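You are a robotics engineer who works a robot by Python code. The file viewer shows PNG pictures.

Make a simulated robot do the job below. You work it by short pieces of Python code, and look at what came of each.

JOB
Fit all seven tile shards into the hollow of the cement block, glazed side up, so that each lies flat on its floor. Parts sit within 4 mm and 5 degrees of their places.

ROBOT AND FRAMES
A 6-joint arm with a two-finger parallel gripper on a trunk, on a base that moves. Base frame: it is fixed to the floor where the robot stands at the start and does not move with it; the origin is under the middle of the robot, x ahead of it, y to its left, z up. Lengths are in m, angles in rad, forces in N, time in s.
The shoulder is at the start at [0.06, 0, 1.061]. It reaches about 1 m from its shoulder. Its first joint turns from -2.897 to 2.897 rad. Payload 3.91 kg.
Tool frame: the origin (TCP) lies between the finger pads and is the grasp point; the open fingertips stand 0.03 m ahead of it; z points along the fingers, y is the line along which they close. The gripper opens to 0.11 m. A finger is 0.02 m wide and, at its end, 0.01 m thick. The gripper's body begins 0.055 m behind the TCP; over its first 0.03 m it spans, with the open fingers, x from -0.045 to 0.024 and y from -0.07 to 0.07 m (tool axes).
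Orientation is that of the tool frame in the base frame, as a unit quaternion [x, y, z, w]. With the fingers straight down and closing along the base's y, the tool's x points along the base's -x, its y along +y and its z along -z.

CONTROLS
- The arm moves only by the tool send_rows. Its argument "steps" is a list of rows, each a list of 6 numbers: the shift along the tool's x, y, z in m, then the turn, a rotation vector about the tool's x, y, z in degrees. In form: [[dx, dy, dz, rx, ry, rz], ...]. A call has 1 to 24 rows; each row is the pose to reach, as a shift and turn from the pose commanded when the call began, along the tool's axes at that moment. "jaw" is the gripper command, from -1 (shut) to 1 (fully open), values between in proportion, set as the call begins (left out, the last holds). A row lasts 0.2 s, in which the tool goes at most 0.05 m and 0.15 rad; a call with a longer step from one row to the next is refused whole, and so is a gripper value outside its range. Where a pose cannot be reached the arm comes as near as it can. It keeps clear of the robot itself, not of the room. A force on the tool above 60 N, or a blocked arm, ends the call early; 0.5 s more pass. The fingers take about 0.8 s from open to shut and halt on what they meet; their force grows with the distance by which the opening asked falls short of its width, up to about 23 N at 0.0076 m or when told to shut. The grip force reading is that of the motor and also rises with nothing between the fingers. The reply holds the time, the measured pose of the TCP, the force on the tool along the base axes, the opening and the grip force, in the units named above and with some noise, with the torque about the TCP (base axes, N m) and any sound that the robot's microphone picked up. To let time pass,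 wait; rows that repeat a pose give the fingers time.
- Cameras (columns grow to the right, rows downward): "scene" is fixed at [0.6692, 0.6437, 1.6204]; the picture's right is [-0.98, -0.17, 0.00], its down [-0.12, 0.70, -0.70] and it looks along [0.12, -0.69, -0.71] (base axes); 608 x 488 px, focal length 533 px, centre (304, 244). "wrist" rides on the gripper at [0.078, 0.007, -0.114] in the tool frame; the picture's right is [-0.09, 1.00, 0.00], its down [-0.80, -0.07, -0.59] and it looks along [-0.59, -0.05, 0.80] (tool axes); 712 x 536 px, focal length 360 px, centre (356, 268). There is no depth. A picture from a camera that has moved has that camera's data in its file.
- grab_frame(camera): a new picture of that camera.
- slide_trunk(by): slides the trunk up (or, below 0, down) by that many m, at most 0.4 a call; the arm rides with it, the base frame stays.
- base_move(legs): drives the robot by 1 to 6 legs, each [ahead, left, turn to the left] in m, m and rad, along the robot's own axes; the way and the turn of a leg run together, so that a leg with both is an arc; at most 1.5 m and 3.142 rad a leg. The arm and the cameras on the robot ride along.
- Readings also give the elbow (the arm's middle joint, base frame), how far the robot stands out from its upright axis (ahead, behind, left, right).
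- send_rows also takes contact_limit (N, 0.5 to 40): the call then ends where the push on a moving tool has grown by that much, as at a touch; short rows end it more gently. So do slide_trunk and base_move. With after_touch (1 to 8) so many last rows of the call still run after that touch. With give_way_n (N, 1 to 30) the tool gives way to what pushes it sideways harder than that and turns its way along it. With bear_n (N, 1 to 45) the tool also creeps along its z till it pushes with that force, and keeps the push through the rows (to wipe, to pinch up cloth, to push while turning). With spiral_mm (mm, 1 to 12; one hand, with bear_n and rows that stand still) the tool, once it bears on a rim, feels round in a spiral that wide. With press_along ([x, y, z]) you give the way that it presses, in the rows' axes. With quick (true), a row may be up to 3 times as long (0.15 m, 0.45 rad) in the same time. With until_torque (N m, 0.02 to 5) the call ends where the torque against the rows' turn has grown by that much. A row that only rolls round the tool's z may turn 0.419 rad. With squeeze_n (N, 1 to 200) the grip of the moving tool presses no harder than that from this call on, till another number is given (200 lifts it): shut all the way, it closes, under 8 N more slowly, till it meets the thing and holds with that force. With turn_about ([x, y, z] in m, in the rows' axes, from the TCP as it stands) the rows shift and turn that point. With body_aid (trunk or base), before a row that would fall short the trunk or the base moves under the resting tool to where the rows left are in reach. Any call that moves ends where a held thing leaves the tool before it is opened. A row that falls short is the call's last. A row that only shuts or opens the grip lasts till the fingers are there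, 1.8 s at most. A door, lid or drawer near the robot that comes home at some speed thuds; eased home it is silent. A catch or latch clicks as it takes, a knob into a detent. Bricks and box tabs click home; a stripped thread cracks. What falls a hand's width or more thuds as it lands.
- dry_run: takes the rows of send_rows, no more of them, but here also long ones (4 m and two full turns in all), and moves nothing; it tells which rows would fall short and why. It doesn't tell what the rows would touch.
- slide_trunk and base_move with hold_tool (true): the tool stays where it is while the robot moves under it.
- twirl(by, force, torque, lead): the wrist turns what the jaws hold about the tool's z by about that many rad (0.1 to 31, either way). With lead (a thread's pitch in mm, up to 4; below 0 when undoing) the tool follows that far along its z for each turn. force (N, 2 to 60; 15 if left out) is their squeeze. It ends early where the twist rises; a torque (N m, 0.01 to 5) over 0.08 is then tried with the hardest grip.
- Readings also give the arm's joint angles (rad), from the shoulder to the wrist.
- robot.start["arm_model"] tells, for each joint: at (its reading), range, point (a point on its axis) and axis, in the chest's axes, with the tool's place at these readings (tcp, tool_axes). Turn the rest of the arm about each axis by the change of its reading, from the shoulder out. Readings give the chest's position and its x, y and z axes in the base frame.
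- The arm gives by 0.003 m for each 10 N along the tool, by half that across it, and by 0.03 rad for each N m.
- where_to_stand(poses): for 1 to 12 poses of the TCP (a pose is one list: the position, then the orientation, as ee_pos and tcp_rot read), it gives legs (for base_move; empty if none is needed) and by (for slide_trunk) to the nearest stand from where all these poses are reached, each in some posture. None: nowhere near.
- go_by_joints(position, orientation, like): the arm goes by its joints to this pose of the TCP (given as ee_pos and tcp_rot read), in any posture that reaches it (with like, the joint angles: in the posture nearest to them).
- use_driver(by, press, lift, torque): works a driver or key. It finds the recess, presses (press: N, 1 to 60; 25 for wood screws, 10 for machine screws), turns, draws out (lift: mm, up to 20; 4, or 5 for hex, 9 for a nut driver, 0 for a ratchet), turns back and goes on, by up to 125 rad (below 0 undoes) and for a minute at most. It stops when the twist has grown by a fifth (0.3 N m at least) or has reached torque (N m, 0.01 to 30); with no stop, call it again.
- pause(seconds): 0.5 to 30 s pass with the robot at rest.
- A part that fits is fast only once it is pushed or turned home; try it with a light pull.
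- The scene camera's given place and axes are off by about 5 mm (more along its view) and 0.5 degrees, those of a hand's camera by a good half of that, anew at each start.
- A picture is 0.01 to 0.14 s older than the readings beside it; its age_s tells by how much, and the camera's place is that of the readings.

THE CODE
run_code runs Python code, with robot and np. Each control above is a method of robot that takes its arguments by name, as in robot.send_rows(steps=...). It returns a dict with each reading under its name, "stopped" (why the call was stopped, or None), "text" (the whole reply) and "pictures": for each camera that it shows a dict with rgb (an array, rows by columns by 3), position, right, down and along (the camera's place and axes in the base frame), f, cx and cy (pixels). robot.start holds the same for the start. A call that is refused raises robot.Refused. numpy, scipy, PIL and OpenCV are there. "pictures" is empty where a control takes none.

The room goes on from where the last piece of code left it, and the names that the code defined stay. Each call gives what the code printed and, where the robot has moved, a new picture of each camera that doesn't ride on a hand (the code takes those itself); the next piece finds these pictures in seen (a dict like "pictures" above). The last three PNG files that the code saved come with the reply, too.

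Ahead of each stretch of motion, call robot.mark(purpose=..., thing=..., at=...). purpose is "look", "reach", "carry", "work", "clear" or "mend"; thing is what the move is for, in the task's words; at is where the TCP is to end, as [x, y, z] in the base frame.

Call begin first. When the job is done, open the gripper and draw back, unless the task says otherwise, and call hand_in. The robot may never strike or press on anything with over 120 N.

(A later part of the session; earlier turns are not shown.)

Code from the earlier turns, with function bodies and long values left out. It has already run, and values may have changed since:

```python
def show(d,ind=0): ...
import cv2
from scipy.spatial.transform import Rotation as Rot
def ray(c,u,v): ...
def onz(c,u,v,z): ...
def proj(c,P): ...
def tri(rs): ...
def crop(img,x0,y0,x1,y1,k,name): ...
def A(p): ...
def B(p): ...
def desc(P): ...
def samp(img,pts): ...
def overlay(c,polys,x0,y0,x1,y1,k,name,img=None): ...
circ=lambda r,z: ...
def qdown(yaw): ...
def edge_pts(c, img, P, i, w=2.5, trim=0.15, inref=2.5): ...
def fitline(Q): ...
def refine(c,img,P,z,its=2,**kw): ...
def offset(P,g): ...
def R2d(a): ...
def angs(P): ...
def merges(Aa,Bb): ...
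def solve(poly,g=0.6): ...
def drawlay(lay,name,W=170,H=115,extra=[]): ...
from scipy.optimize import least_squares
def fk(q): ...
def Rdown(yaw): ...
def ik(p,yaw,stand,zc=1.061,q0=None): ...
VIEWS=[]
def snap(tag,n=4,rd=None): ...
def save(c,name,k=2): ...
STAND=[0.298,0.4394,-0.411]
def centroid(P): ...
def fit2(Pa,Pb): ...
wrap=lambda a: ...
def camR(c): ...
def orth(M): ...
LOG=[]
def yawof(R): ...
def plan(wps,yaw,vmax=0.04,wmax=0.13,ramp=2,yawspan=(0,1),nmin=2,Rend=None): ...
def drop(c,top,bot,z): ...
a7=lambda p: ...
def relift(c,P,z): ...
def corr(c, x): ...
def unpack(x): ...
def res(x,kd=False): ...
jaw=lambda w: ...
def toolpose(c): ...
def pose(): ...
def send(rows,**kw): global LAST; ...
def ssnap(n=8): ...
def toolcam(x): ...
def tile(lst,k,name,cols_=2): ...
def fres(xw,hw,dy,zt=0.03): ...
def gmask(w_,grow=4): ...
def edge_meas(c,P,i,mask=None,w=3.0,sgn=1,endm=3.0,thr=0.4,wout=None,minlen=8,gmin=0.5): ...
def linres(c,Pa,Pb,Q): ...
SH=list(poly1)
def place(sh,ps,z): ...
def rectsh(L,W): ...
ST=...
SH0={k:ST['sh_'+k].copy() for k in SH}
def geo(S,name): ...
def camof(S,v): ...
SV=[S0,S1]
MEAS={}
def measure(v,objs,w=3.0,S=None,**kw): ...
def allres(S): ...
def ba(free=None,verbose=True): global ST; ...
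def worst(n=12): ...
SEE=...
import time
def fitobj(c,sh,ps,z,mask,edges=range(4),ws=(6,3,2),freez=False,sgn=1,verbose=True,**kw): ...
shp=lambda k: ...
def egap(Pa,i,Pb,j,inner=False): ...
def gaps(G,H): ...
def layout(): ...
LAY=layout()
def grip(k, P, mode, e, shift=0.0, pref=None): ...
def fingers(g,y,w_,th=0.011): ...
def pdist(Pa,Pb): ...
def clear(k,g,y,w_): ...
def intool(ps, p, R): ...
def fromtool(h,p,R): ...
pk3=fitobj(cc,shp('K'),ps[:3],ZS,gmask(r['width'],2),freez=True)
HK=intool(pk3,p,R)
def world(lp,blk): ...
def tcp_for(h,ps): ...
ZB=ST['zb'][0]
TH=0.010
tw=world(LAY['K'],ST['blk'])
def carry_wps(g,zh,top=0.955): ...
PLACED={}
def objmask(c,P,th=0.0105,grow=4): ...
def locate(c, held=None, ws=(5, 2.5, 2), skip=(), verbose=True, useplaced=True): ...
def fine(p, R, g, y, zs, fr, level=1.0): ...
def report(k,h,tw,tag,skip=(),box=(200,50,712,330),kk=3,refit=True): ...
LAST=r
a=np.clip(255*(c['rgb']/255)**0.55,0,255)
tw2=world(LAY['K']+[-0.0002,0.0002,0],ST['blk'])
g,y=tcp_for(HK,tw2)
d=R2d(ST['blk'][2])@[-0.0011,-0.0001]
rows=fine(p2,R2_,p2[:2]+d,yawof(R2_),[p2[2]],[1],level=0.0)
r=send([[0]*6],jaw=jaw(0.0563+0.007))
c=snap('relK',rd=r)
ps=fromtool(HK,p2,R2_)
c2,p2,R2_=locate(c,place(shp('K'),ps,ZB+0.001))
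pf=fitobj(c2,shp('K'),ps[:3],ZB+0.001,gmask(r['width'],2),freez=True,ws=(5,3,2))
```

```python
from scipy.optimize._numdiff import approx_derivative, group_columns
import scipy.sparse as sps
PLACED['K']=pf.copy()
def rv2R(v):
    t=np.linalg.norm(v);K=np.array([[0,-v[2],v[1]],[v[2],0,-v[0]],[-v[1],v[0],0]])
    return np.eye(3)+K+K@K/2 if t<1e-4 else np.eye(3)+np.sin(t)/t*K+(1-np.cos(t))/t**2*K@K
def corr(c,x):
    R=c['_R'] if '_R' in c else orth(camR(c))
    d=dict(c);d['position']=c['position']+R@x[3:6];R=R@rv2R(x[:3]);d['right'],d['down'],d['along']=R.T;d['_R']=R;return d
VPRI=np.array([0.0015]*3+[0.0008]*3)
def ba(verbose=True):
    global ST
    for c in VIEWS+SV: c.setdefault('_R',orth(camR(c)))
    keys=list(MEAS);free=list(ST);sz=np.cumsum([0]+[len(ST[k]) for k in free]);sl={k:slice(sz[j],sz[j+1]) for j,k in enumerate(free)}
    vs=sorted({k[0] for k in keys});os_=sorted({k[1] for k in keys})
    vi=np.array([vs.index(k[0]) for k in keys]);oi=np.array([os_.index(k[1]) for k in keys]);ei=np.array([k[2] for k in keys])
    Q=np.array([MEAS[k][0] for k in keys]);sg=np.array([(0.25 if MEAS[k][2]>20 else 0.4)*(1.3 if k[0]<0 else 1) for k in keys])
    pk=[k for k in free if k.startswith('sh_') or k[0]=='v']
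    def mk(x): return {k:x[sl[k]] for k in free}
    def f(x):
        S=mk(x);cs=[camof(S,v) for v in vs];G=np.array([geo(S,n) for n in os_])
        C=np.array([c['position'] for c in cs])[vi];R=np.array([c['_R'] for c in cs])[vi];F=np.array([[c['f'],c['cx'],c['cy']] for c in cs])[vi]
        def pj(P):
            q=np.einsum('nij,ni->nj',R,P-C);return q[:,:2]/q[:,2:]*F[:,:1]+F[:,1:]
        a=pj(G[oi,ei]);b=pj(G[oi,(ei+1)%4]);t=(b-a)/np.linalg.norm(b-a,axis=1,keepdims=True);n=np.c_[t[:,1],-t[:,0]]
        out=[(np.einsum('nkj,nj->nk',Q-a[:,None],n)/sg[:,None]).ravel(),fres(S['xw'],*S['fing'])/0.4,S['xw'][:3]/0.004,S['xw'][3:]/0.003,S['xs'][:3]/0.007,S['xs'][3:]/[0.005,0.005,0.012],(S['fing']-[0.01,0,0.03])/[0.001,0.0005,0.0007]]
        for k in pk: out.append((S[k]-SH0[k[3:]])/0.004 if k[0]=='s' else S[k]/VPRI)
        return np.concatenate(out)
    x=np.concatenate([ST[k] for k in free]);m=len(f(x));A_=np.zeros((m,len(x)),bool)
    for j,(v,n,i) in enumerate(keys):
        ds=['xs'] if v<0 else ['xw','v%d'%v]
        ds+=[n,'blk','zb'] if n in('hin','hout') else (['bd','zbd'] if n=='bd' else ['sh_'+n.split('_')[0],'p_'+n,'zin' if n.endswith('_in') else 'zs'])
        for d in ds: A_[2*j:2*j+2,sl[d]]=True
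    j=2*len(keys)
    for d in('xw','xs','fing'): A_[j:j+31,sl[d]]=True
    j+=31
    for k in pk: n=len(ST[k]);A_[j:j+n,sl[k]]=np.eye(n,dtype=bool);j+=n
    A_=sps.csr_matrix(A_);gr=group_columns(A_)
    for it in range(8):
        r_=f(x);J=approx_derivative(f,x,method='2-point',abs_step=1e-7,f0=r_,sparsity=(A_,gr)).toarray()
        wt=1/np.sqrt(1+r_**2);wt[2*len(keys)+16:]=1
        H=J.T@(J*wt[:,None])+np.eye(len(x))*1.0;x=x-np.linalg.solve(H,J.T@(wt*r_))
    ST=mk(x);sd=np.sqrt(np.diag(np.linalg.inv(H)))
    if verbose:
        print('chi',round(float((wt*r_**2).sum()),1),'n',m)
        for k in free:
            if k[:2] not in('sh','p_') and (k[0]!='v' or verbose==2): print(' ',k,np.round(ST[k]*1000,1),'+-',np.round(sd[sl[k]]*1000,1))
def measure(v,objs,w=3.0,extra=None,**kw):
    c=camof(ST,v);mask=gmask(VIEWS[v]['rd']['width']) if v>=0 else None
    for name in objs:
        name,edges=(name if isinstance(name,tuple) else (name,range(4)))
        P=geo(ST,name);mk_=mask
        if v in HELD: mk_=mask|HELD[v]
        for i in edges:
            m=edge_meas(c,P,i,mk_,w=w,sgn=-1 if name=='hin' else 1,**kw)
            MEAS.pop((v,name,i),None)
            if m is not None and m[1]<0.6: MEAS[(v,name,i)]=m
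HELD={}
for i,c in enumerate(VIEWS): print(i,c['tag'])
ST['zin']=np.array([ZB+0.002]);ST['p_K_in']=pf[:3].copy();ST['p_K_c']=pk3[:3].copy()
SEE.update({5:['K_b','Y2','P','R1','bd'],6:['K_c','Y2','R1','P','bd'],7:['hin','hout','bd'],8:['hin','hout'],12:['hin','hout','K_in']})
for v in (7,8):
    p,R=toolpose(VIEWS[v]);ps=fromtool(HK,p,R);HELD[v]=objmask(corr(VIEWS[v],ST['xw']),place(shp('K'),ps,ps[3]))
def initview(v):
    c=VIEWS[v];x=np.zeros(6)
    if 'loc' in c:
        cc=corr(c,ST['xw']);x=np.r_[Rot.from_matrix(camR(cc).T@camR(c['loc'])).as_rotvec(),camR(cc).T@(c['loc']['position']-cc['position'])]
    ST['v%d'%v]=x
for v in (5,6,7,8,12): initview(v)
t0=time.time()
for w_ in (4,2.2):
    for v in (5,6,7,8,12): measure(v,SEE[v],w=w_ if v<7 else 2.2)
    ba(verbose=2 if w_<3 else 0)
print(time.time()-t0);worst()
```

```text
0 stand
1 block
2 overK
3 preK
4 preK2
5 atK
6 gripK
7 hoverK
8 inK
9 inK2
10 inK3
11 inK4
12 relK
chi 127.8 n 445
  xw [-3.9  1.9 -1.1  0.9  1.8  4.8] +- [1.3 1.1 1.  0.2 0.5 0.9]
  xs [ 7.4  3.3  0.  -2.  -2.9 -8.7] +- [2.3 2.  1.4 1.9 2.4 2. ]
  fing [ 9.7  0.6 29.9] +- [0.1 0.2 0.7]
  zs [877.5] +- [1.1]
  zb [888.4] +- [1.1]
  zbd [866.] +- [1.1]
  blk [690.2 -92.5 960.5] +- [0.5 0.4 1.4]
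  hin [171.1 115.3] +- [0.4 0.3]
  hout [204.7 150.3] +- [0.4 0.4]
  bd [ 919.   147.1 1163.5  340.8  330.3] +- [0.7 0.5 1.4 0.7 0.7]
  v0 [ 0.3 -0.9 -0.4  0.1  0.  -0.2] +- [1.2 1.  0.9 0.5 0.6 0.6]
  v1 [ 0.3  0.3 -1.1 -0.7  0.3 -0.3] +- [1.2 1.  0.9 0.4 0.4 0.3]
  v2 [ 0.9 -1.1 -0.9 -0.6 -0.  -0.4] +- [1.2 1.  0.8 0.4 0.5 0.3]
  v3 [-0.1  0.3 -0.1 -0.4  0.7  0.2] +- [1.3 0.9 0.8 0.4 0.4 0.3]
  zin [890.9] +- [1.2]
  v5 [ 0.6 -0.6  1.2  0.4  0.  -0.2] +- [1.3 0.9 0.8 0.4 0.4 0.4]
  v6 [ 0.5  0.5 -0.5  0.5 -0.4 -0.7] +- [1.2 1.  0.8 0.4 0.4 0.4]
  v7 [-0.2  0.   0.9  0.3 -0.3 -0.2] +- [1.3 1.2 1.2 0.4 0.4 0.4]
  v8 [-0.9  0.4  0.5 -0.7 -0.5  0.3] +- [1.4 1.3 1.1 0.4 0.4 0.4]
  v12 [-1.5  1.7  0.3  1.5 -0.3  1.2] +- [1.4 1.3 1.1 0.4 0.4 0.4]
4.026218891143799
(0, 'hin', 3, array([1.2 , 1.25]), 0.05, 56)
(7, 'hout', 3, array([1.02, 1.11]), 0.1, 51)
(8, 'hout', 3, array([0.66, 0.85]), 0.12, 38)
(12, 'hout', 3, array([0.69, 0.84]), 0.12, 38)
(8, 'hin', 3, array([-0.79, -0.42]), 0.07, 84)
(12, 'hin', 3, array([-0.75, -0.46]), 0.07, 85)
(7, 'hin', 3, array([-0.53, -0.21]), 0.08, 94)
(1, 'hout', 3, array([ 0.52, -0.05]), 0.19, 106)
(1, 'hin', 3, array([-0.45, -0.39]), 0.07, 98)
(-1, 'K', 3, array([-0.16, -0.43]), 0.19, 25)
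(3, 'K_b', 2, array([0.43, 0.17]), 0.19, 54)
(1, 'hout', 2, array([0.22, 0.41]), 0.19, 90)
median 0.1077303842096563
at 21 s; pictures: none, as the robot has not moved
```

```python
LAY=layout();ZS=ST['zs'][0];ZB=ST['zb'][0]
PLACED['K']=np.r_[ST['p_K_in'],ST['zin'][0]]
NOW={k:ST['p_'+k].copy() for k in SH if k!='K'}
print({a:np.round(b*1000,1).tolist() for a,b in gaps({'K':place(shp('K'),PLACED['K'],0)},geo(ST,'hin')).items()})
POSE=None
def pose():
    if POSE is not None and POSE[0]==LAST['t']: return POSE[1],POSE[2]
    return toolpose(robot.grab_frame(camera='wrist')['pictures']['wrist'])
def setpose(p,R):
    global POSE
    POSE=(LAST['t'],p,R)
def camtool(c2):
    tc=toolcam(ST['xw']);R=camR(c2)@camR(tc).T;return c2['position']-R@tc['position'],R
setpose(*camtool(camof(ST,12)))
GR={'P':(2,1,0.002,30),'Y1':(3,'par',0.0,-19),'R3':(3,2,0.002,-53),'R1':(1,0,0.0,39),'Y2':(0,'par',0.0,51),'R2':(3,2,0.0,15)}
def gripfor(k,ps=None):
    e,m,sh,pr=GR[k];return grip(k,place(shp(k),NOW[k] if ps is None else ps,0),m,e,shift=sh,pref=STAND[2]+np.radians(pr))
for k in GR:
    g,y,wd=gripfor(k);print(k,g,round(np.degrees(y),1),round(wd*1000,1),{a:b for a,b in clear(k,g,y,wd+0.016).items() if b<30})
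def reach(k,top=0.955,hov=0.016,extra=0.016):
    g,y,wd=gripfor(k);p0,_=pose();d=g-p0[:2];L=np.linalg.norm(d);zh=ZS+0.03+hov
    wps=[np.r_[p0[:2]+d*0.001/L,p0[2]+0.012],np.r_[p0[:2]+d*0.25,top-0.004],np.r_[p0[:2]+d*0.55,top],np.r_[g-d*0.012/L,zh+0.012],np.r_[g,zh]]
    rows=plan(wps,y,vmax=0.038,yawspan=(0.07,0.93));return rows,g,y,wd
k='P';rows,g,y,wd=reach(k);print(robot.dry_run(steps=rows)['text'])
robot.mark(purpose='reach',thing='red tile shard',at=[float(g[0]),float(g[1]),float(ZS+0.027)])
r=send(rows,jaw=jaw(wd+0.018));print(g,np.degrees(y))
def look_pre(k,ws=(8,4,2)):
    c=snap('pre'+k,rd=LAST);cc=corr(c,ST['xw']);p,R=toolpose(c);setpose(p,R)
    pf=fitobj(cc,shp(k),NOW[k],ZS,gmask(LAST['width']),freez=False,ws=ws[:1],verbose=False)
    pf=fitobj(cc,shp(k),pf[:3],ZS,gmask(LAST['width']),freez=True,ws=ws[1:]);print('  was',NOW[k],ZS)
    overlay(cc,[place(shp(k),pf,pf[3])]+[place(shp(m),q,ZS) for m,q in NOW.items() if m!=k and ((place(shp(m),q,ZS)-cc['position'])@cc['along']).min()>0.05],0,0,712,340,2,'a.png')
    return pf
pf=look_pre(k)
```

```text
gap [2.8468 0.8551] rms 0.19962443457755305
{('K', 1, 'wall'): [0.9, 1.5], ('K', 2, 'wall'): [1.0, 1.2]}
P [0.746  0.0779] 5.7 45.2 {'P': 8.0}
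Y1 [1.0567 0.2034] -40.3 35.5 {'Y1': 7.5}
R3 [0.9213 0.1985] -76.6 40.2 {'R3': 8.0}
R1 [0.9581 0.0431] 15.4 62.7 {'R1': 8.0, 'R2': 26.0}
Y2 [0.8259 0.1485] 28.0 49.8 {'Y2': 8.0}
R2 [0.9971 0.1162] -8.2 40.3 {'R1': 13.9, 'R2': 8.0}
every row is in reach
n 9 t 24.1 p [0.7455 0.0778 0.9218] yaw 5.42 tilt [ 0.08 -0.01] F [0.2, -0.3, -0.6] T [0.04, -0.01, -0.03] w 0.0635 gf 0.0 stop None
[0.746  0.0779] 5.653855260130698
  fit [ 0.7646  0.0754 -0.0035  0.878 ] {0: ([-0.17, -0.14], 93), 1: ([-0.03, 0.12], 91), 2: ([-0.07, -0.2], 118), 3: ([0.17, 0.12], 42)}
  was [ 0.7653  0.0745 -0.0025] 0.8774811806093276
at 24 s; pictures: scene, a.png
```

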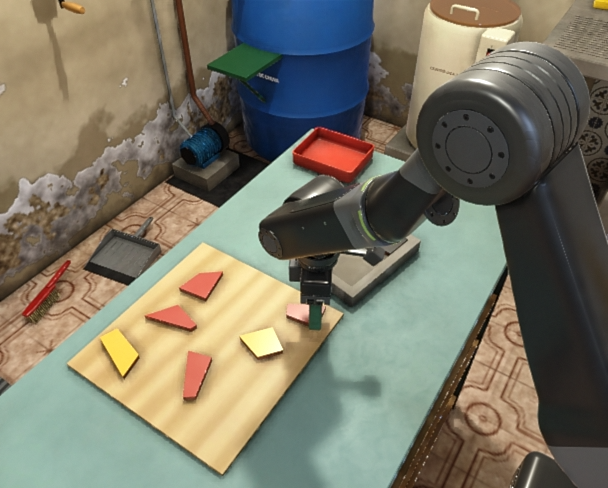

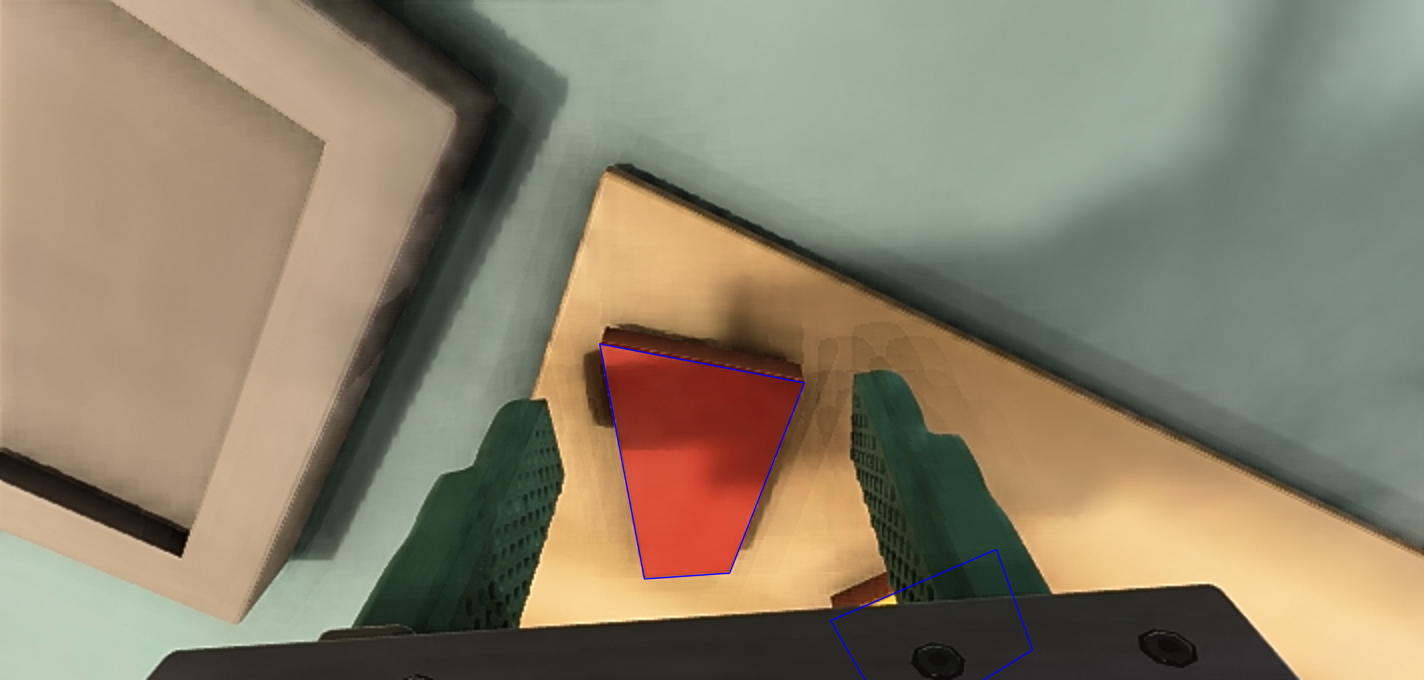

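```python
def fitheld(c,k,h,ws=(5,3,2),show=True,edges=range(4)):
    cc=corr(c,ST['xw']);p,R=toolpose(c);ps=fromtool(h,p,R)
    pf=fitobj(cc,shp(k),ps[:3],ps[3],gmask(c['rd']['width'],2),freez=True,ws=ws,edges=edges)
    if show: overlay(cc,[place(shp(k),pf,pf[3])],200,90,520,320,4,'a.png')
    return intool(pf,p,R)
def descend(k,pf,dep=0.0035):
    g,y,wd=gripfor(k,pf);p,R=pose();z=pf[3]+0.03-dep
    rows=fine(p,R,g,y,p[2]+(z-p[2])*np.array([0.25,0.65,0.92,1]),[0.5,0.9,1,1],level=0.7)
    r=send(rows);c=snap('at'+k,rd=r)
    hexp=intool(pf,np.r_[g,z],Rdown(y));h=fitheld(c,k,hexp,ws=(8,4,2))
    print('  expected',hexp,'got',h,'pad depth',round((0.03-h[3])*1000,1));return hexp,h
def close(k,hexp,h,sq=14):
    r=send([[0]*6],jaw=-1,squeeze_n=sq);c=snap('grip'+k,rd=r)
    h2=fitheld(c,k,np.r_[h[0],hexp[1],hexp[2],h[3]],ws=(6,3,2));print('  held',h2);return h2
hexp,h=descend(k,pf)
if 0.0025<0.03-h[3]<0.0052 and abs(h[0]-hexp[0])<0.003: HH=close(k,hexp,h)
```

```text
n 4 t 25.2 p [0.7463 0.0777 0.9078] yaw 5.83 tilt [-0.01  0.06] F [0.1, 0.1, -0.4] T [-0.02, 0.02, -0.01] w 0.0635 gf 0.1 stop None
  fit [ 0.7653  0.0745 -0.0041  0.8795] {0: ([-0.07, 0.06], 91), 1: ([-0.0, 0.01], 110), 2: ([0.05, -0.06], 106)}
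  expected [ 0.0188 -0.0052 -0.1012  0.0265] got [ 0.0186 -0.0051 -0.1058  0.0282] pad depth 1.8
at 25 s; pictures: scene, a.png
```

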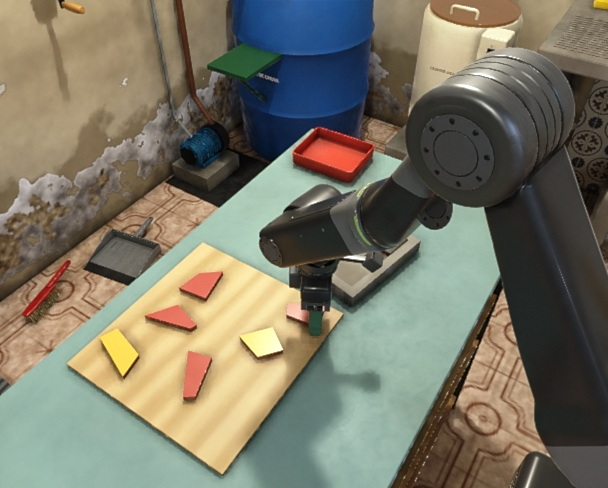

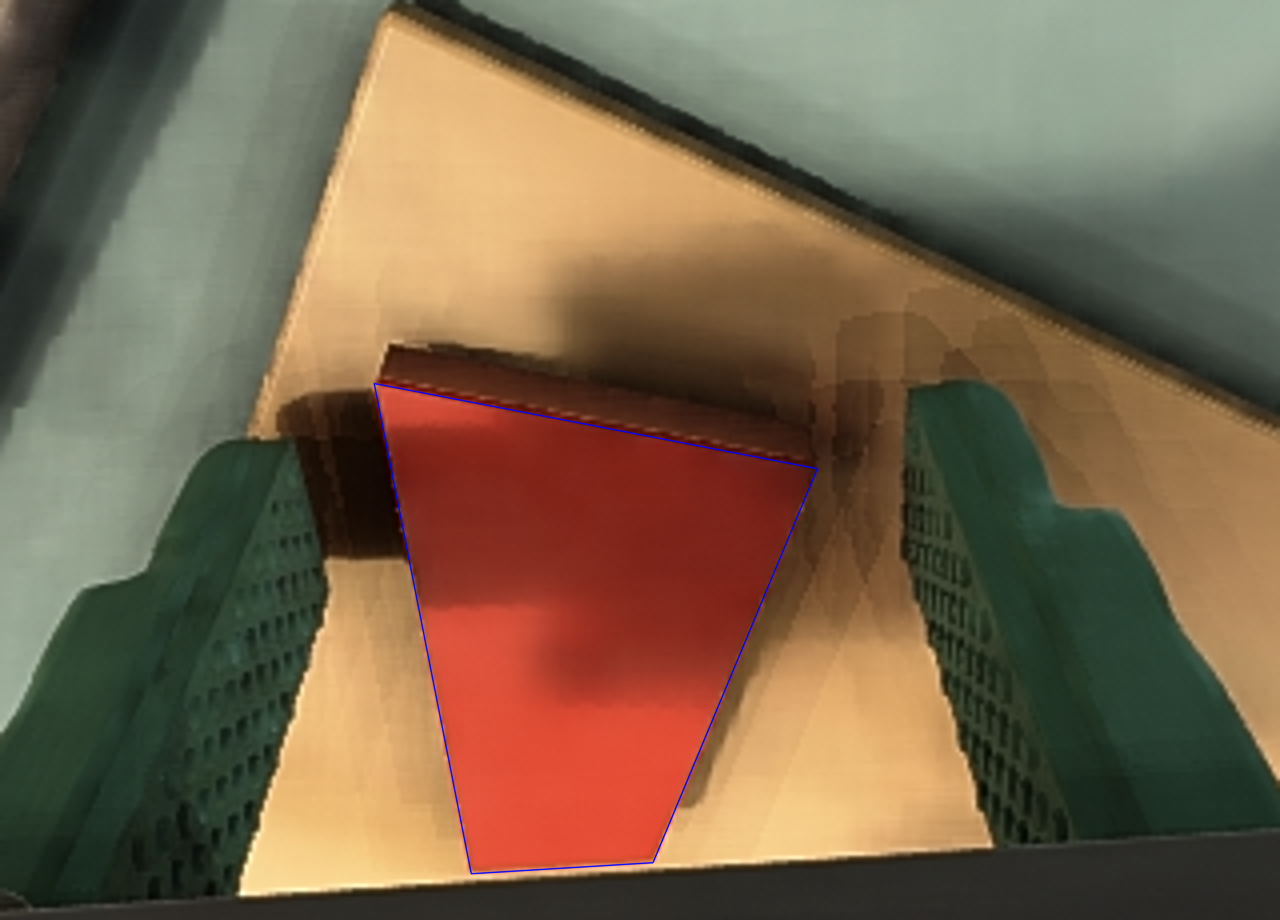

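```python
def gmask(w_,grow=4):
    m=np.zeros((536,712),np.uint8);tc=toolcam(ST['xw'])
    for sy in(-1,1):
        for box in ([(0.031,0.0,0.011),(0.0,0.0,0.012)],[(0.005,0,0.019),(-0.055,0,0.022)]):
            pts=[[sx*0.0105,sy*(w_/2+d),z] for z,d0,d1 in box for d in(d0,d1) for sx in(-1,1)]
            cv2.fillConvexPoly(m,cv2.convexHull(np.round(proj(tc,np.array(pts))).astype(np.int32)),1)
    m=cv2.dilate(m,np.ones((2*grow+1,2*grow+1),np.uint8))
    cv2.fillPoly(m,[np.array([[0,415],[40,348],[75,314],[190,316],[608,289],[640,288],[684,366],[712,386],[712,536],[0,536]])],1)
    return m>0
c=VIEWS[-1];h=fitheld(c,k,h,ws=(2,1.5));print(h,(0.03-h[3])*1000)
cc=corr(c,ST['xw']);print(fitobj(cc,rectsh(*ST['hout']),ST['blk'],ZB,gmask(0.0635),freez=True,edges=[0,3],ws=(4,2)))
print(LOG[-1]['ee_pos'],LOG[-2]['ee_pos'])
```

```text
fit [ 0.7653  0.0745 -0.0043  0.8795] {0: ([-0.07, 0.06], 98), 1: ([-0.01, 0.01], 110), 2: ([0.05, -0.06], 112)}
[ 0.0186 -0.0051 -0.106   0.0282] 1.7607031702984999
  fit [ 0.6908 -0.0925  0.9608  0.8884] {0: ([0.0, -0.0], 5), 3: ([-0.0, 0.0], 113)}
[ 0.6908 -0.0925  0.9608  0.8884]
[0.7459, 0.0786, 0.9063] [0.7452, 0.0789, 0.9221]
at 25 s; pictures: a.png
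```

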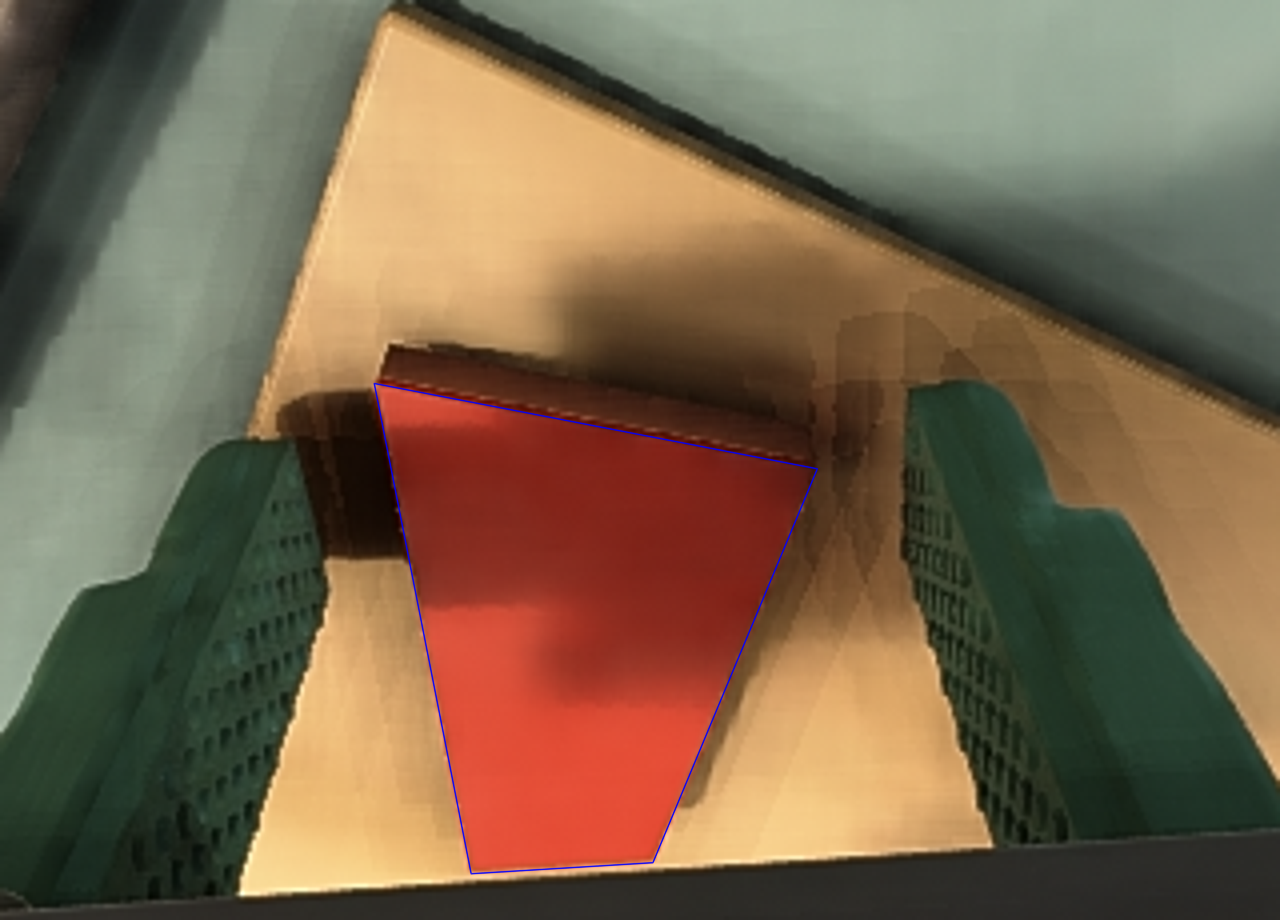

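```python
r=send([[0,0,0.0020,0,0,0]])
c=snap('at2'+k,rd=r);h=fitheld(c,k,h,ws=(4,2));print((0.03-h[3])*1000)
HH=close(k,hexp,h)
```

```text
n 1 t 25.7 p [0.7465 0.0788 0.906 ] yaw 5.68 tilt [-0.14  0.05] F [-0.1, -0.1, -0.9] T [-0.04, 0.01, -0.02] w 0.0635 gf 0.0 stop None
  fit [ 0.765   0.0753 -0.0056  0.8797] {0: ([-0.04, 0.04], 101), 1: ([-0.09, 0.08], 108), 2: ([0.08, -0.1], 115)}
3.68359141908578
n 1 t 27.4 p [0.7466 0.0782 0.9048] yaw 5.87 tilt [-0.26  0.22] F [0.4, -0.1, 0.1] T [0.02, 0.02, 0.03] w 0.0448 gf 14.3 stop None
['mean force: [-0.19, -0.05, 0.03]']
  fit [0.7655 0.075  0.0025 0.8785] {0: ([-0.07, 0.06], 97), 1: ([0.03, -0.03], 92), 2: ([0.04, -0.04], 60)}
  held [ 0.0185 -0.0052 -0.0999  0.0263]
at 27 s; pictures: scene, a.png
```

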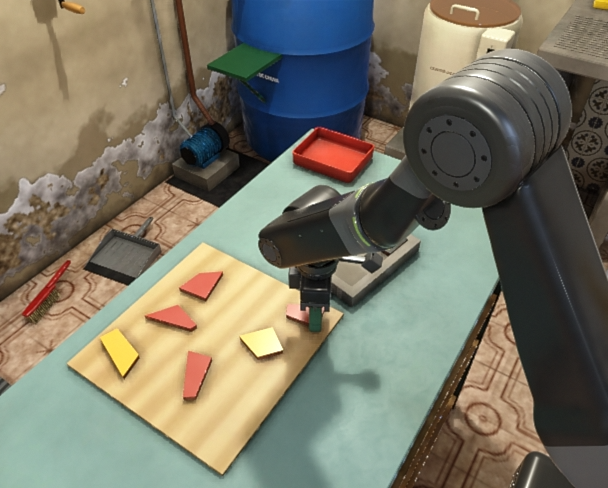

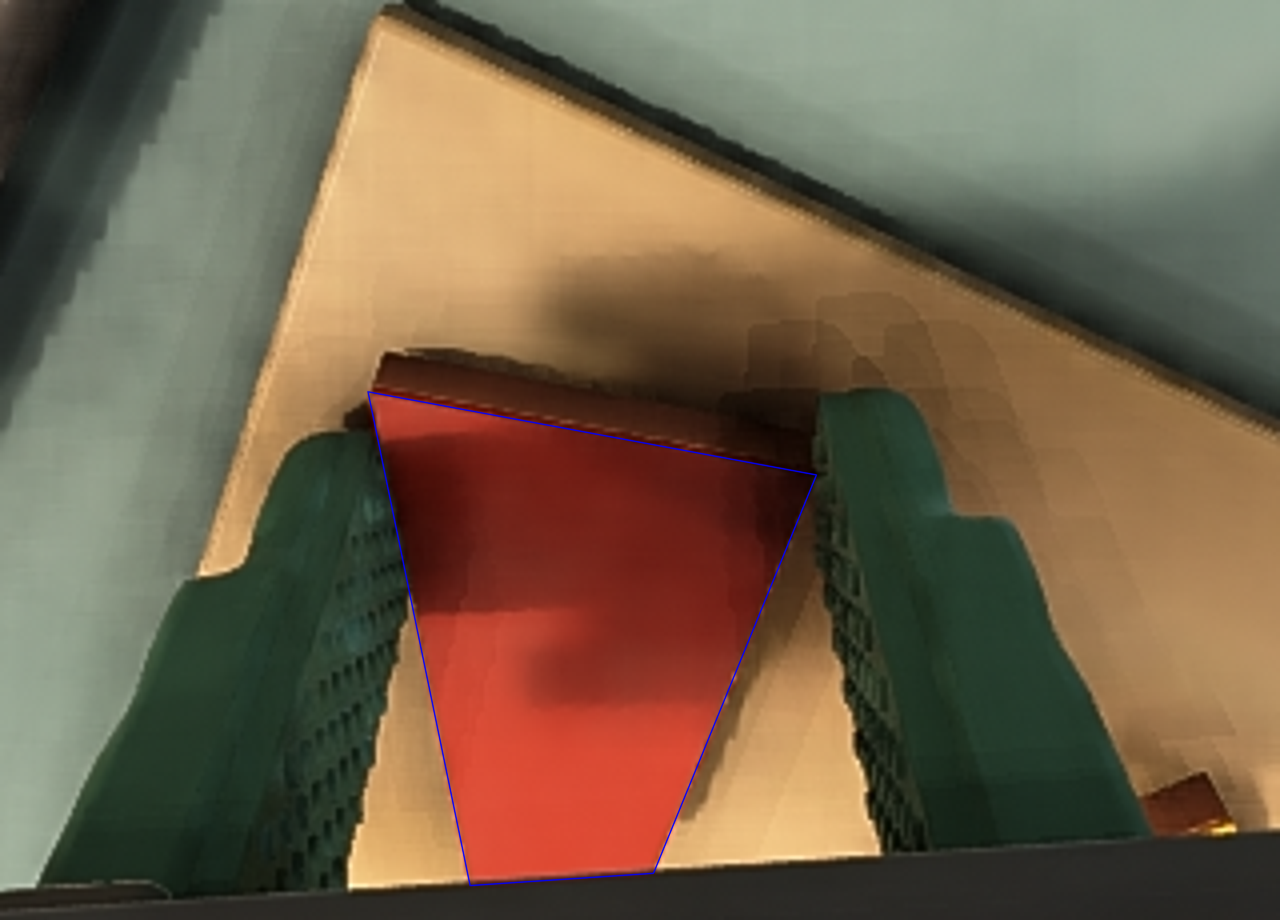

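```python
def locate(c,held=None,ws=(5,2.5,2),skip=(),verbose=True,use=None):
    cc=corr(c,ST['xw']);mask=gmask(c['rd']['width'])
    if held is not None: mask=mask|objmask(cc,held)
    G={'hin':geo(ST,'hin'),'hout':geo(ST,'hout')}
    G.update({m:place(shp(m),q,q[3]) for m,q in PLACED.items() if use is None or m in use})
    x=np.zeros(6)
    for it,w_ in enumerate(ws):
        c2=corr(cc,x);M={}
        for n,P in G.items():
            mk_=mask
            if n=='hin':
                for m in PLACED: mk_=mk_|objmask(c2,place(shp(m),PLACED[m],PLACED[m][3]),th=0,grow=2 if it else 4)
            for i in range(4):
                if (n,i) in skip: continue
                m=edge_meas(c2,P,i,mk_,w=w_,sgn=-1 if n=='hin' else 1,minlen=15)
                if m is not None and m[1]<0.6 and m[2]>=8: M[(n,i)]=m
        def f(x):
            c2=corr(cc,x);return np.concatenate([linres(c2,G[n][i],G[n][(i+1)%4],m[0])/((0.25 if m[2]>20 else 0.5)*(2.5 if (n[0]=='h' and i==3) else 1)) for (n,i),m in M.items()]+[x/([0.002]*3+[0.001]*3)])
        x=least_squares(f,x,loss='soft_l1',x_scale=0.001).x
    c2=corr(cc,x)
    if verbose: print('  loc',np.round(x*1000,1),{k[0]+'.'+str(k[1]):(np.round(linres(c2,G[k[0]][k[1]],G[k[0]][(k[1]+1)%4],m[0]),1).tolist(),m[2]) for k,m in M.items()})
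    p,R=camtool(c2);c['loc']=c2;c['M']=M
    return c2,p,R
def report(k,h,tw,tag,skip=(),box=(100,20,612,330),kk=3,refit=True,new=True):
    c=snap(tag+k,rd=LAST) if new else VIEWS[-1]
    cc=corr(c,ST['xw']);p,R=toolpose(c);ps=fromtool(h,p,R)
    if refit: print('  inhand',fitheld(c,k,h,ws=(3,2),show=False),'was',h)
    c2,p2,R2_=locate(c,place(shp(k),ps,ps[3]),skip=skip);setpose(p2,R2_)
    ps=fromtool(h,p2,R2_);e=R2d(-ST['blk'][2])@(ps[:2]-tw[:2])*1000
    print('  tool',p2,'tilt',np.degrees(R2_[:2,2]),'err(block axes) mm',e,'deg',round(np.degrees(wrap(ps[2]-tw[2])),2),'tip over rim',round((p2[2]-0.0313-ZB)*1000,1),'bottom over rim',round((ps[3]-0.01-ZB)*1000,1))
    G={m:place(shp(m),q,0) for m,q in PLACED.items()};G[k]=place(shp(k),ps,0)
    print('  gaps',{a:np.round(b*1000,1).tolist() for a,b in gaps(G,geo(ST,'hin')).items() if k in a})
    overlay(c2,[place(shp(k),ps,ps[3]),geo(ST,'hin'),geo(ST,'hout')]+[place(shp(m),q,q[3]) for m,q in PLACED.items()],*box,kk,'a.png',img=255*(c['rgb']/255)**0.7)
    return c2,p2,R2_
def carry(k,h,tw,name,clr=0.004):
    g,y=tcp_for(h,tw);zh=ZB+0.0025+TH+h[3]+clr
    rows=plan(carry_wps(g,zh),y,vmax=0.035,yawspan=(0.07,0.93));t=robot.dry_run(steps=rows)['text'];print(t,g,np.degrees(y),zh)
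    assert 'every row is in reach' in t
    robot.mark(purpose='carry',thing=name,at=[float(g[0]),float(g[1]),float(ZB+0.034)])
    NOW.pop(k,None);return send(rows)
tw=world(LAY[k]+[0.0005,0.0003,0],ST['blk'])
r=carry(k,HH,tw,'red tile shard')
c2,p2,R2_=report(k,HH,tw,'hover')
```

```text
every row is in reach [ 0.6579 -0.1449] -34.988550542702605 0.9311781204140024
n 10 t 30.2 p [ 0.6563 -0.1441  0.9308] yaw -35.29 tilt [ 0.26 -0.32] F [0.0, 0.8, -0.6] T [0.03, -0.01, -0.02] w 0.0447 gf 13.8 stop None
  fit [ 0.6686 -0.1591 -0.7156  0.9045] {0: ([-0.12, 0.11], 87), 1: ([-0.06, 0.06], 109), 2: ([0.18, -0.22], 58)}
  inhand [ 0.0185 -0.0052 -0.0996  0.0263] was [ 0.0185 -0.0052 -0.0999  0.0263]
  loc [ 2.1 -2.  -4.3  0.8  1.  -0.8] {'hin.0': ([-0.0, -0.1], 107), 'hin.2': ([-0.4, -0.0], 58), 'hin.3': ([-1.2, -1.2], 70), 'hout.1': ([-0.1, -0.0], 55), 'hout.3': ([0.0, 0.7], 33), 'K.0': ([1.7, 1.7], 63), 'K.1': ([0.5, -0.1], 114), 'K.2': ([1.3, 0.9], 87), 'K.3': ([0.0, 0.2], 25)}
  tool [ 0.6567 -0.1437  0.932 ] tilt [ 0.0132 -0.4281] err(block axes) mm [0.0172 1.5832] deg -0.18 tip over rim 12.3 bottom over rim 7.3
  gaps {('P', 3, 'wall'): [2.9, 2.8], ('P', 2, 'wall'): [1.7, 1.5], ('P', 1, 'K'): [0.9, 0.7]}
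at 30 s; pictures: scene, a.png
```

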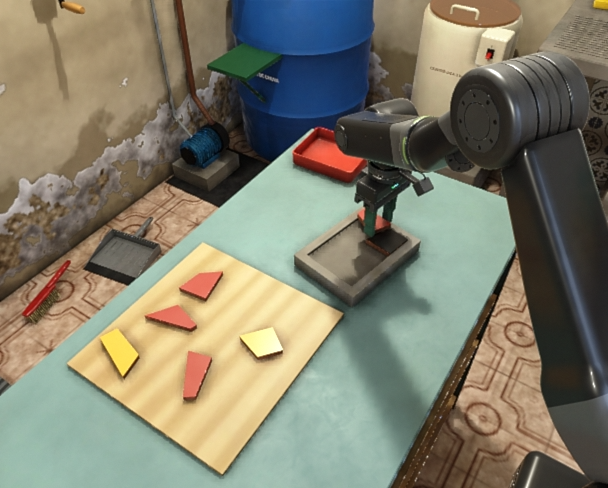

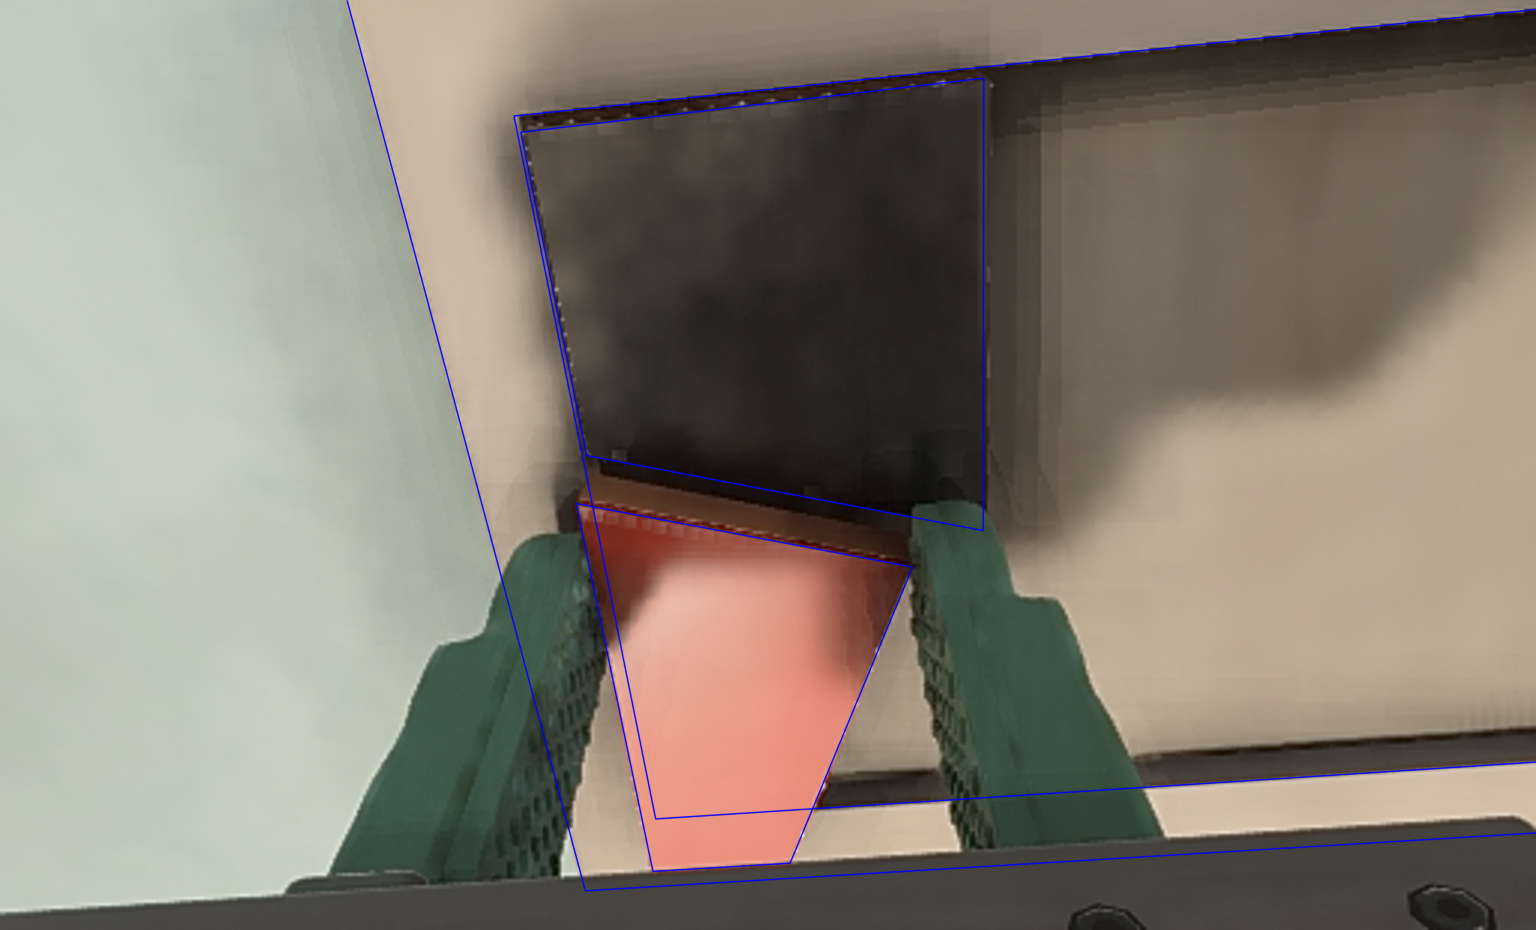

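```python
def lower(k,h,tw,p,R,zend,cl=3,level=0.5):
    g,y=tcp_for(h,tw);dz=zend-p[2]
    rows=fine(p,R,g,y,p[2]+dz*np.array([0.12,0.35,0.7,1.0]),[0.75,1,1,1],level=level)
    return send(rows,contact_limit=cl)
r=lower(k,HH,tw,p2,R2_,ZB+0.0025+0.0313+0.0004)
c2,p2,R2_=report(k,HH,tw,'in')
```

```text
n 4 t 32.0 p [ 0.658  -0.1453  0.9235] yaw -35.19 tilt [ 0.37 -0.44] F [-0.7, 0.5, 1.1] T [0.0, -0.05, -0.01] w 0.0447 gf 13.9 stop stopped in row 4: the force on the tool changed by as much as was asked; the commanded pose now lies on the row's line, as far along as the tool got
["stopped in row 4: the force on the tool changed by as much as was asked; the commanded pose now lies on the row's line, as far along as the tool got"]
  fit [ 0.6695 -0.1596 -0.7169  0.8989] {0: ([-0.81, 0.41], 97), 1: ([0.02, -0.02], 105), 2: ([0.31, -0.45], 51)}
  inhand [ 0.0174 -0.0051 -0.1027  0.0245] was [ 0.0185 -0.0052 -0.0999  0.0263]
  loc [-0.5  1.3  1.   0.4 -0.2  0.9] {'hin.0': ([-0.1, -0.0], 101), 'hin.2': ([-0.0, -0.0], 60), 'hin.3': ([-0.7, -0.2], 51), 'hout.1': ([-0.3, -0.3], 64), 'hout.3': ([0.3, 0.8], 22), 'K.0': ([0.1, -0.0], 84), 'K.1': ([0.6, -0.1], 112), 'K.2': ([0.6, 0.5], 109)}
  tool [ 0.6587 -0.1452  0.9227] tilt [ 0.4535 -0.3875] err(block axes) mm [ 0.1233 -1.0661] deg -0.2 tip over rim 3.0 bottom over rim -2.0
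  gaps {('P', 3, 'wall'): [0.2, 0.2], ('P', 2, 'wall'): [1.8, 1.6], ('P', 1, 'K'): [3.5, 3.2]}
at 32 s; pictures: scene, a.png
```

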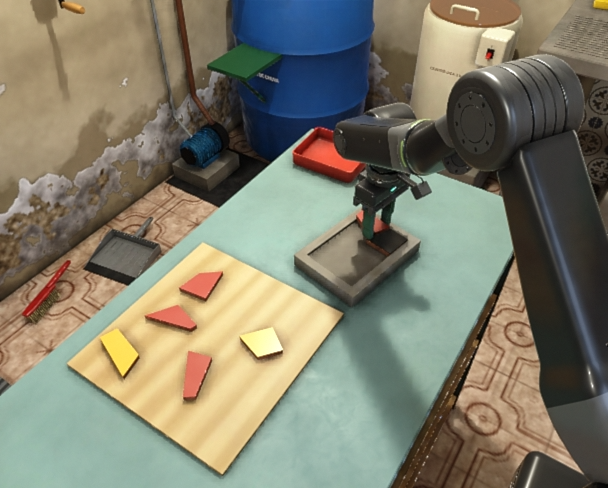

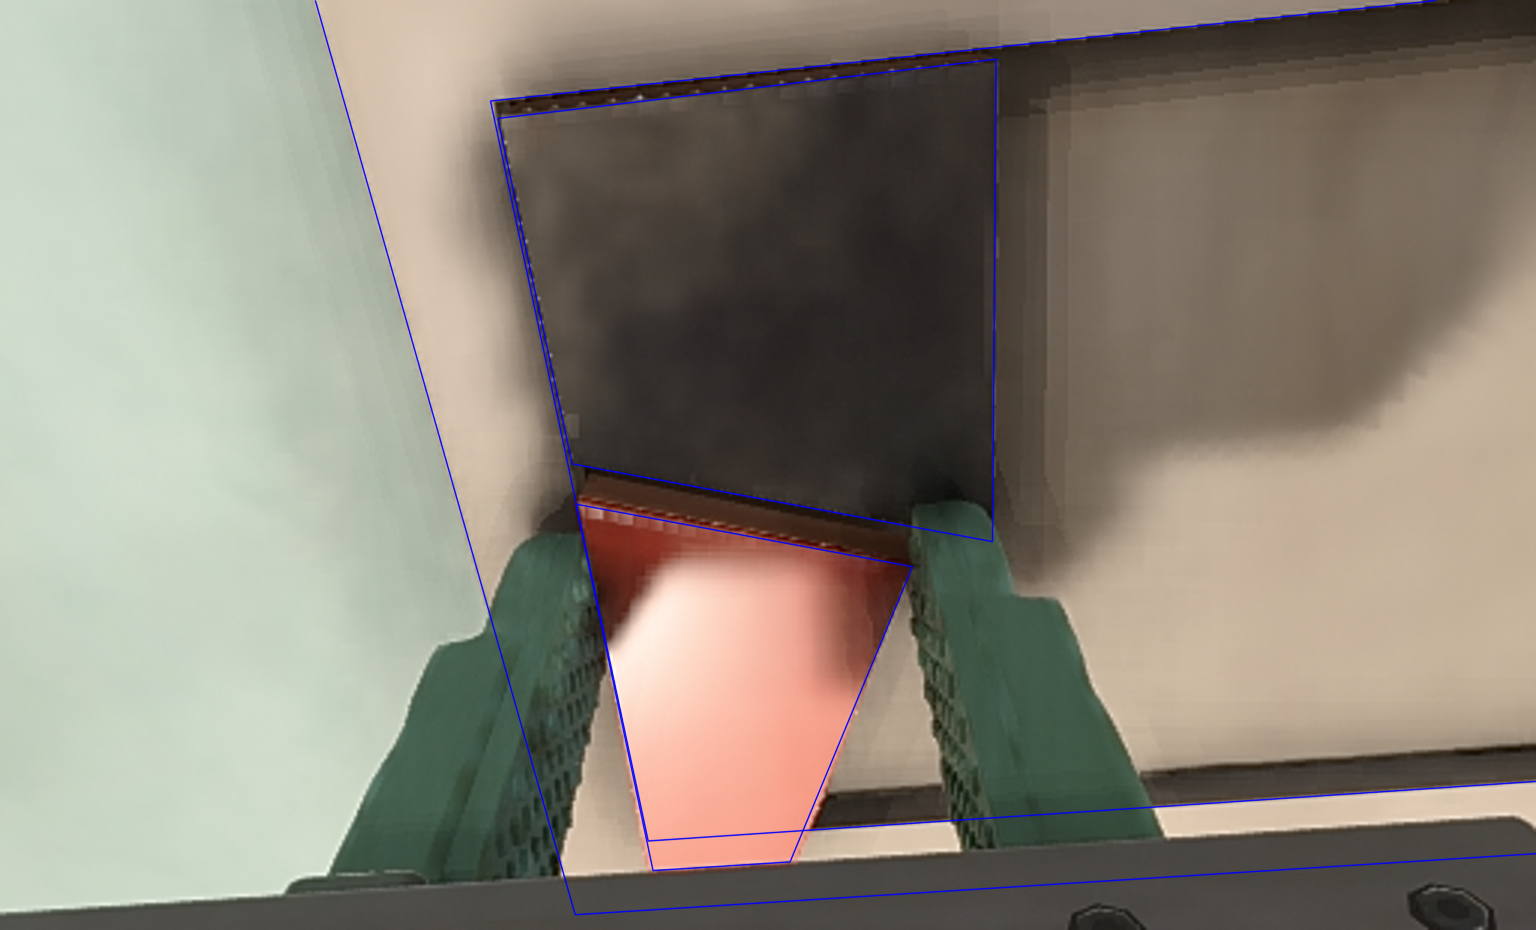

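```python
def nudge(dx,dy,dz=0.0,dyaw=0.0,**kw):
    p,R=pose();d=R2d(ST['blk'][2])@np.array([dx,dy])/1000
    return send(fine(p,R,p[:2]+d,yawof(R)+np.radians(dyaw),[p[2]+dz/1000],[1],level=0.0),**kw)
def fit6(c2,k,ps,mask,ws=(4,2),edges=range(4)):
    # free fit with tilt: returns corners
    sh=np.c_[shp(k),np.zeros(4)];x=np.r_[ps,0,0]
    def geo6(x): return sh@(rv2R(np.array([x[4],x[5],0]))@Rot.from_euler('z',x[2]).as_matrix()).T+[x[0],x[1],x[3]]
    x0=x.copy()
    for w_ in ws:
        P=geo6(x);M={i:edge_meas(c2,P,i,mask,w=w_) for i in edges};M={i:m for i,m in M.items() if m is not None and m[1]<0.7}
        def f(x):
            P=geo6(x);return np.concatenate([linres(c2,P[i],P[(i+1)%4],m[0])/0.25 for i,m in M.items()]+[(x-x0)/[0.002,0.002,0.03,0.002,0.06,0.06]])
        rr=least_squares(f,x,x_scale=0.001);x=rr.x
    print('  fit6 tilt',np.degrees(x[4:]),'corner z over rim',np.round((geo6(x)[:,2]-ZB)*1000,1),'res',np.round(rr.fun[:-6]*0.25,2));return geo6(x)
P6=fit6(c2,k,fromtool(HH,p2,R2_),gmask(LAST['width'],2));print({a:np.round(b*1000,1).tolist() for a,b in gaps({k:P6,'K':place(shp('K'),PLACED['K'],0)},geo(ST,'hin')).items() if k in a})
robot.mark(purpose='mend',thing='red tile shard',at=(p2+np.r_[R2d(ST['blk'][2])@[-0.0004,0.0016],0]).tolist())
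r=nudge(-0.4,1.6,0.2)
c2,p2,R2_=report(k,HH,tw,'in2')
P6=fit6(c2,k,fromtool(HH,p2,R2_),gmask(LAST['width'],2));print({a:np.round(b*1000,1).tolist() for a,b in gaps({k:P6,'K':place(shp('K'),PLACED['K'],0)},geo(ST,'hin')).items() if k in a})
```

```text
fit6 tilt [-2.6133 -2.4382] corner z over rim [10.7  7.1  6.9 11. ] res [-0.04  0.02 -0.    0.    0.02 -0.04]
{('P', 3, 'wall'): [0.1, 0.0], ('P', 2, 'wall'): [1.9, 1.6], ('P', 1, 'K'): [3.7, 3.4]}
n 1 t 32.5 p [ 0.655  -0.1454  0.923 ] yaw -35.01 tilt [0.42 0.05] F [0.1, -0.1, -0.2] T [0.03, -0.01, -0.01] w 0.0447 gf 14.2 stop None
  fit [ 0.6666 -0.1596 -0.716   0.8982] {0: ([-0.86, 0.42], 97), 1: ([0.03, -0.03], 108), 2: ([0.26, -0.34], 54)}
  inhand [ 0.0175 -0.005  -0.105   0.0248] was [ 0.0185 -0.0052 -0.0999  0.0263]
  loc [-0.7  2.5 -1.4  1.1  0.1  1. ] {'hin.0': ([-0.0, -0.0], 102), 'hin.2': ([0.1, -0.1], 60), 'hin.3': ([-0.6, -0.2], 54), 'hout.1': ([0.0, -0.1], 62), 'hout.3': ([0.2, 0.9], 24), 'K.0': ([-0.0, -0.0], 102), 'K.1': ([0.6, -0.2], 104)}
  tool [ 0.6564 -0.1448  0.9223] tilt [0.4874 0.0709] err(block axes) mm [-0.6292  1.0952] deg 0.13 tip over rim 2.6 bottom over rim -2.4
  gaps {('P', 3, 'wall'): [2.3, 2.4], ('P', 2, 'wall'): [0.8, 1.1], ('P', 1, 'K'): [1.5, 1.5]}
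  fit6 tilt [-2.4405 -2.7126] corner z over rim [10.3  6.6  6.2 10.5] res [-0.04  0.03  0.   -0.    0.03 -0.04]
{('P', 3, 'wall'): [2.1, 2.1], ('P', 2, 'wall'): [1.0, 1.1], ('P', 1, 'K'): [1.8, 1.8]}
at 33 s; pictures: scene, a.png
```

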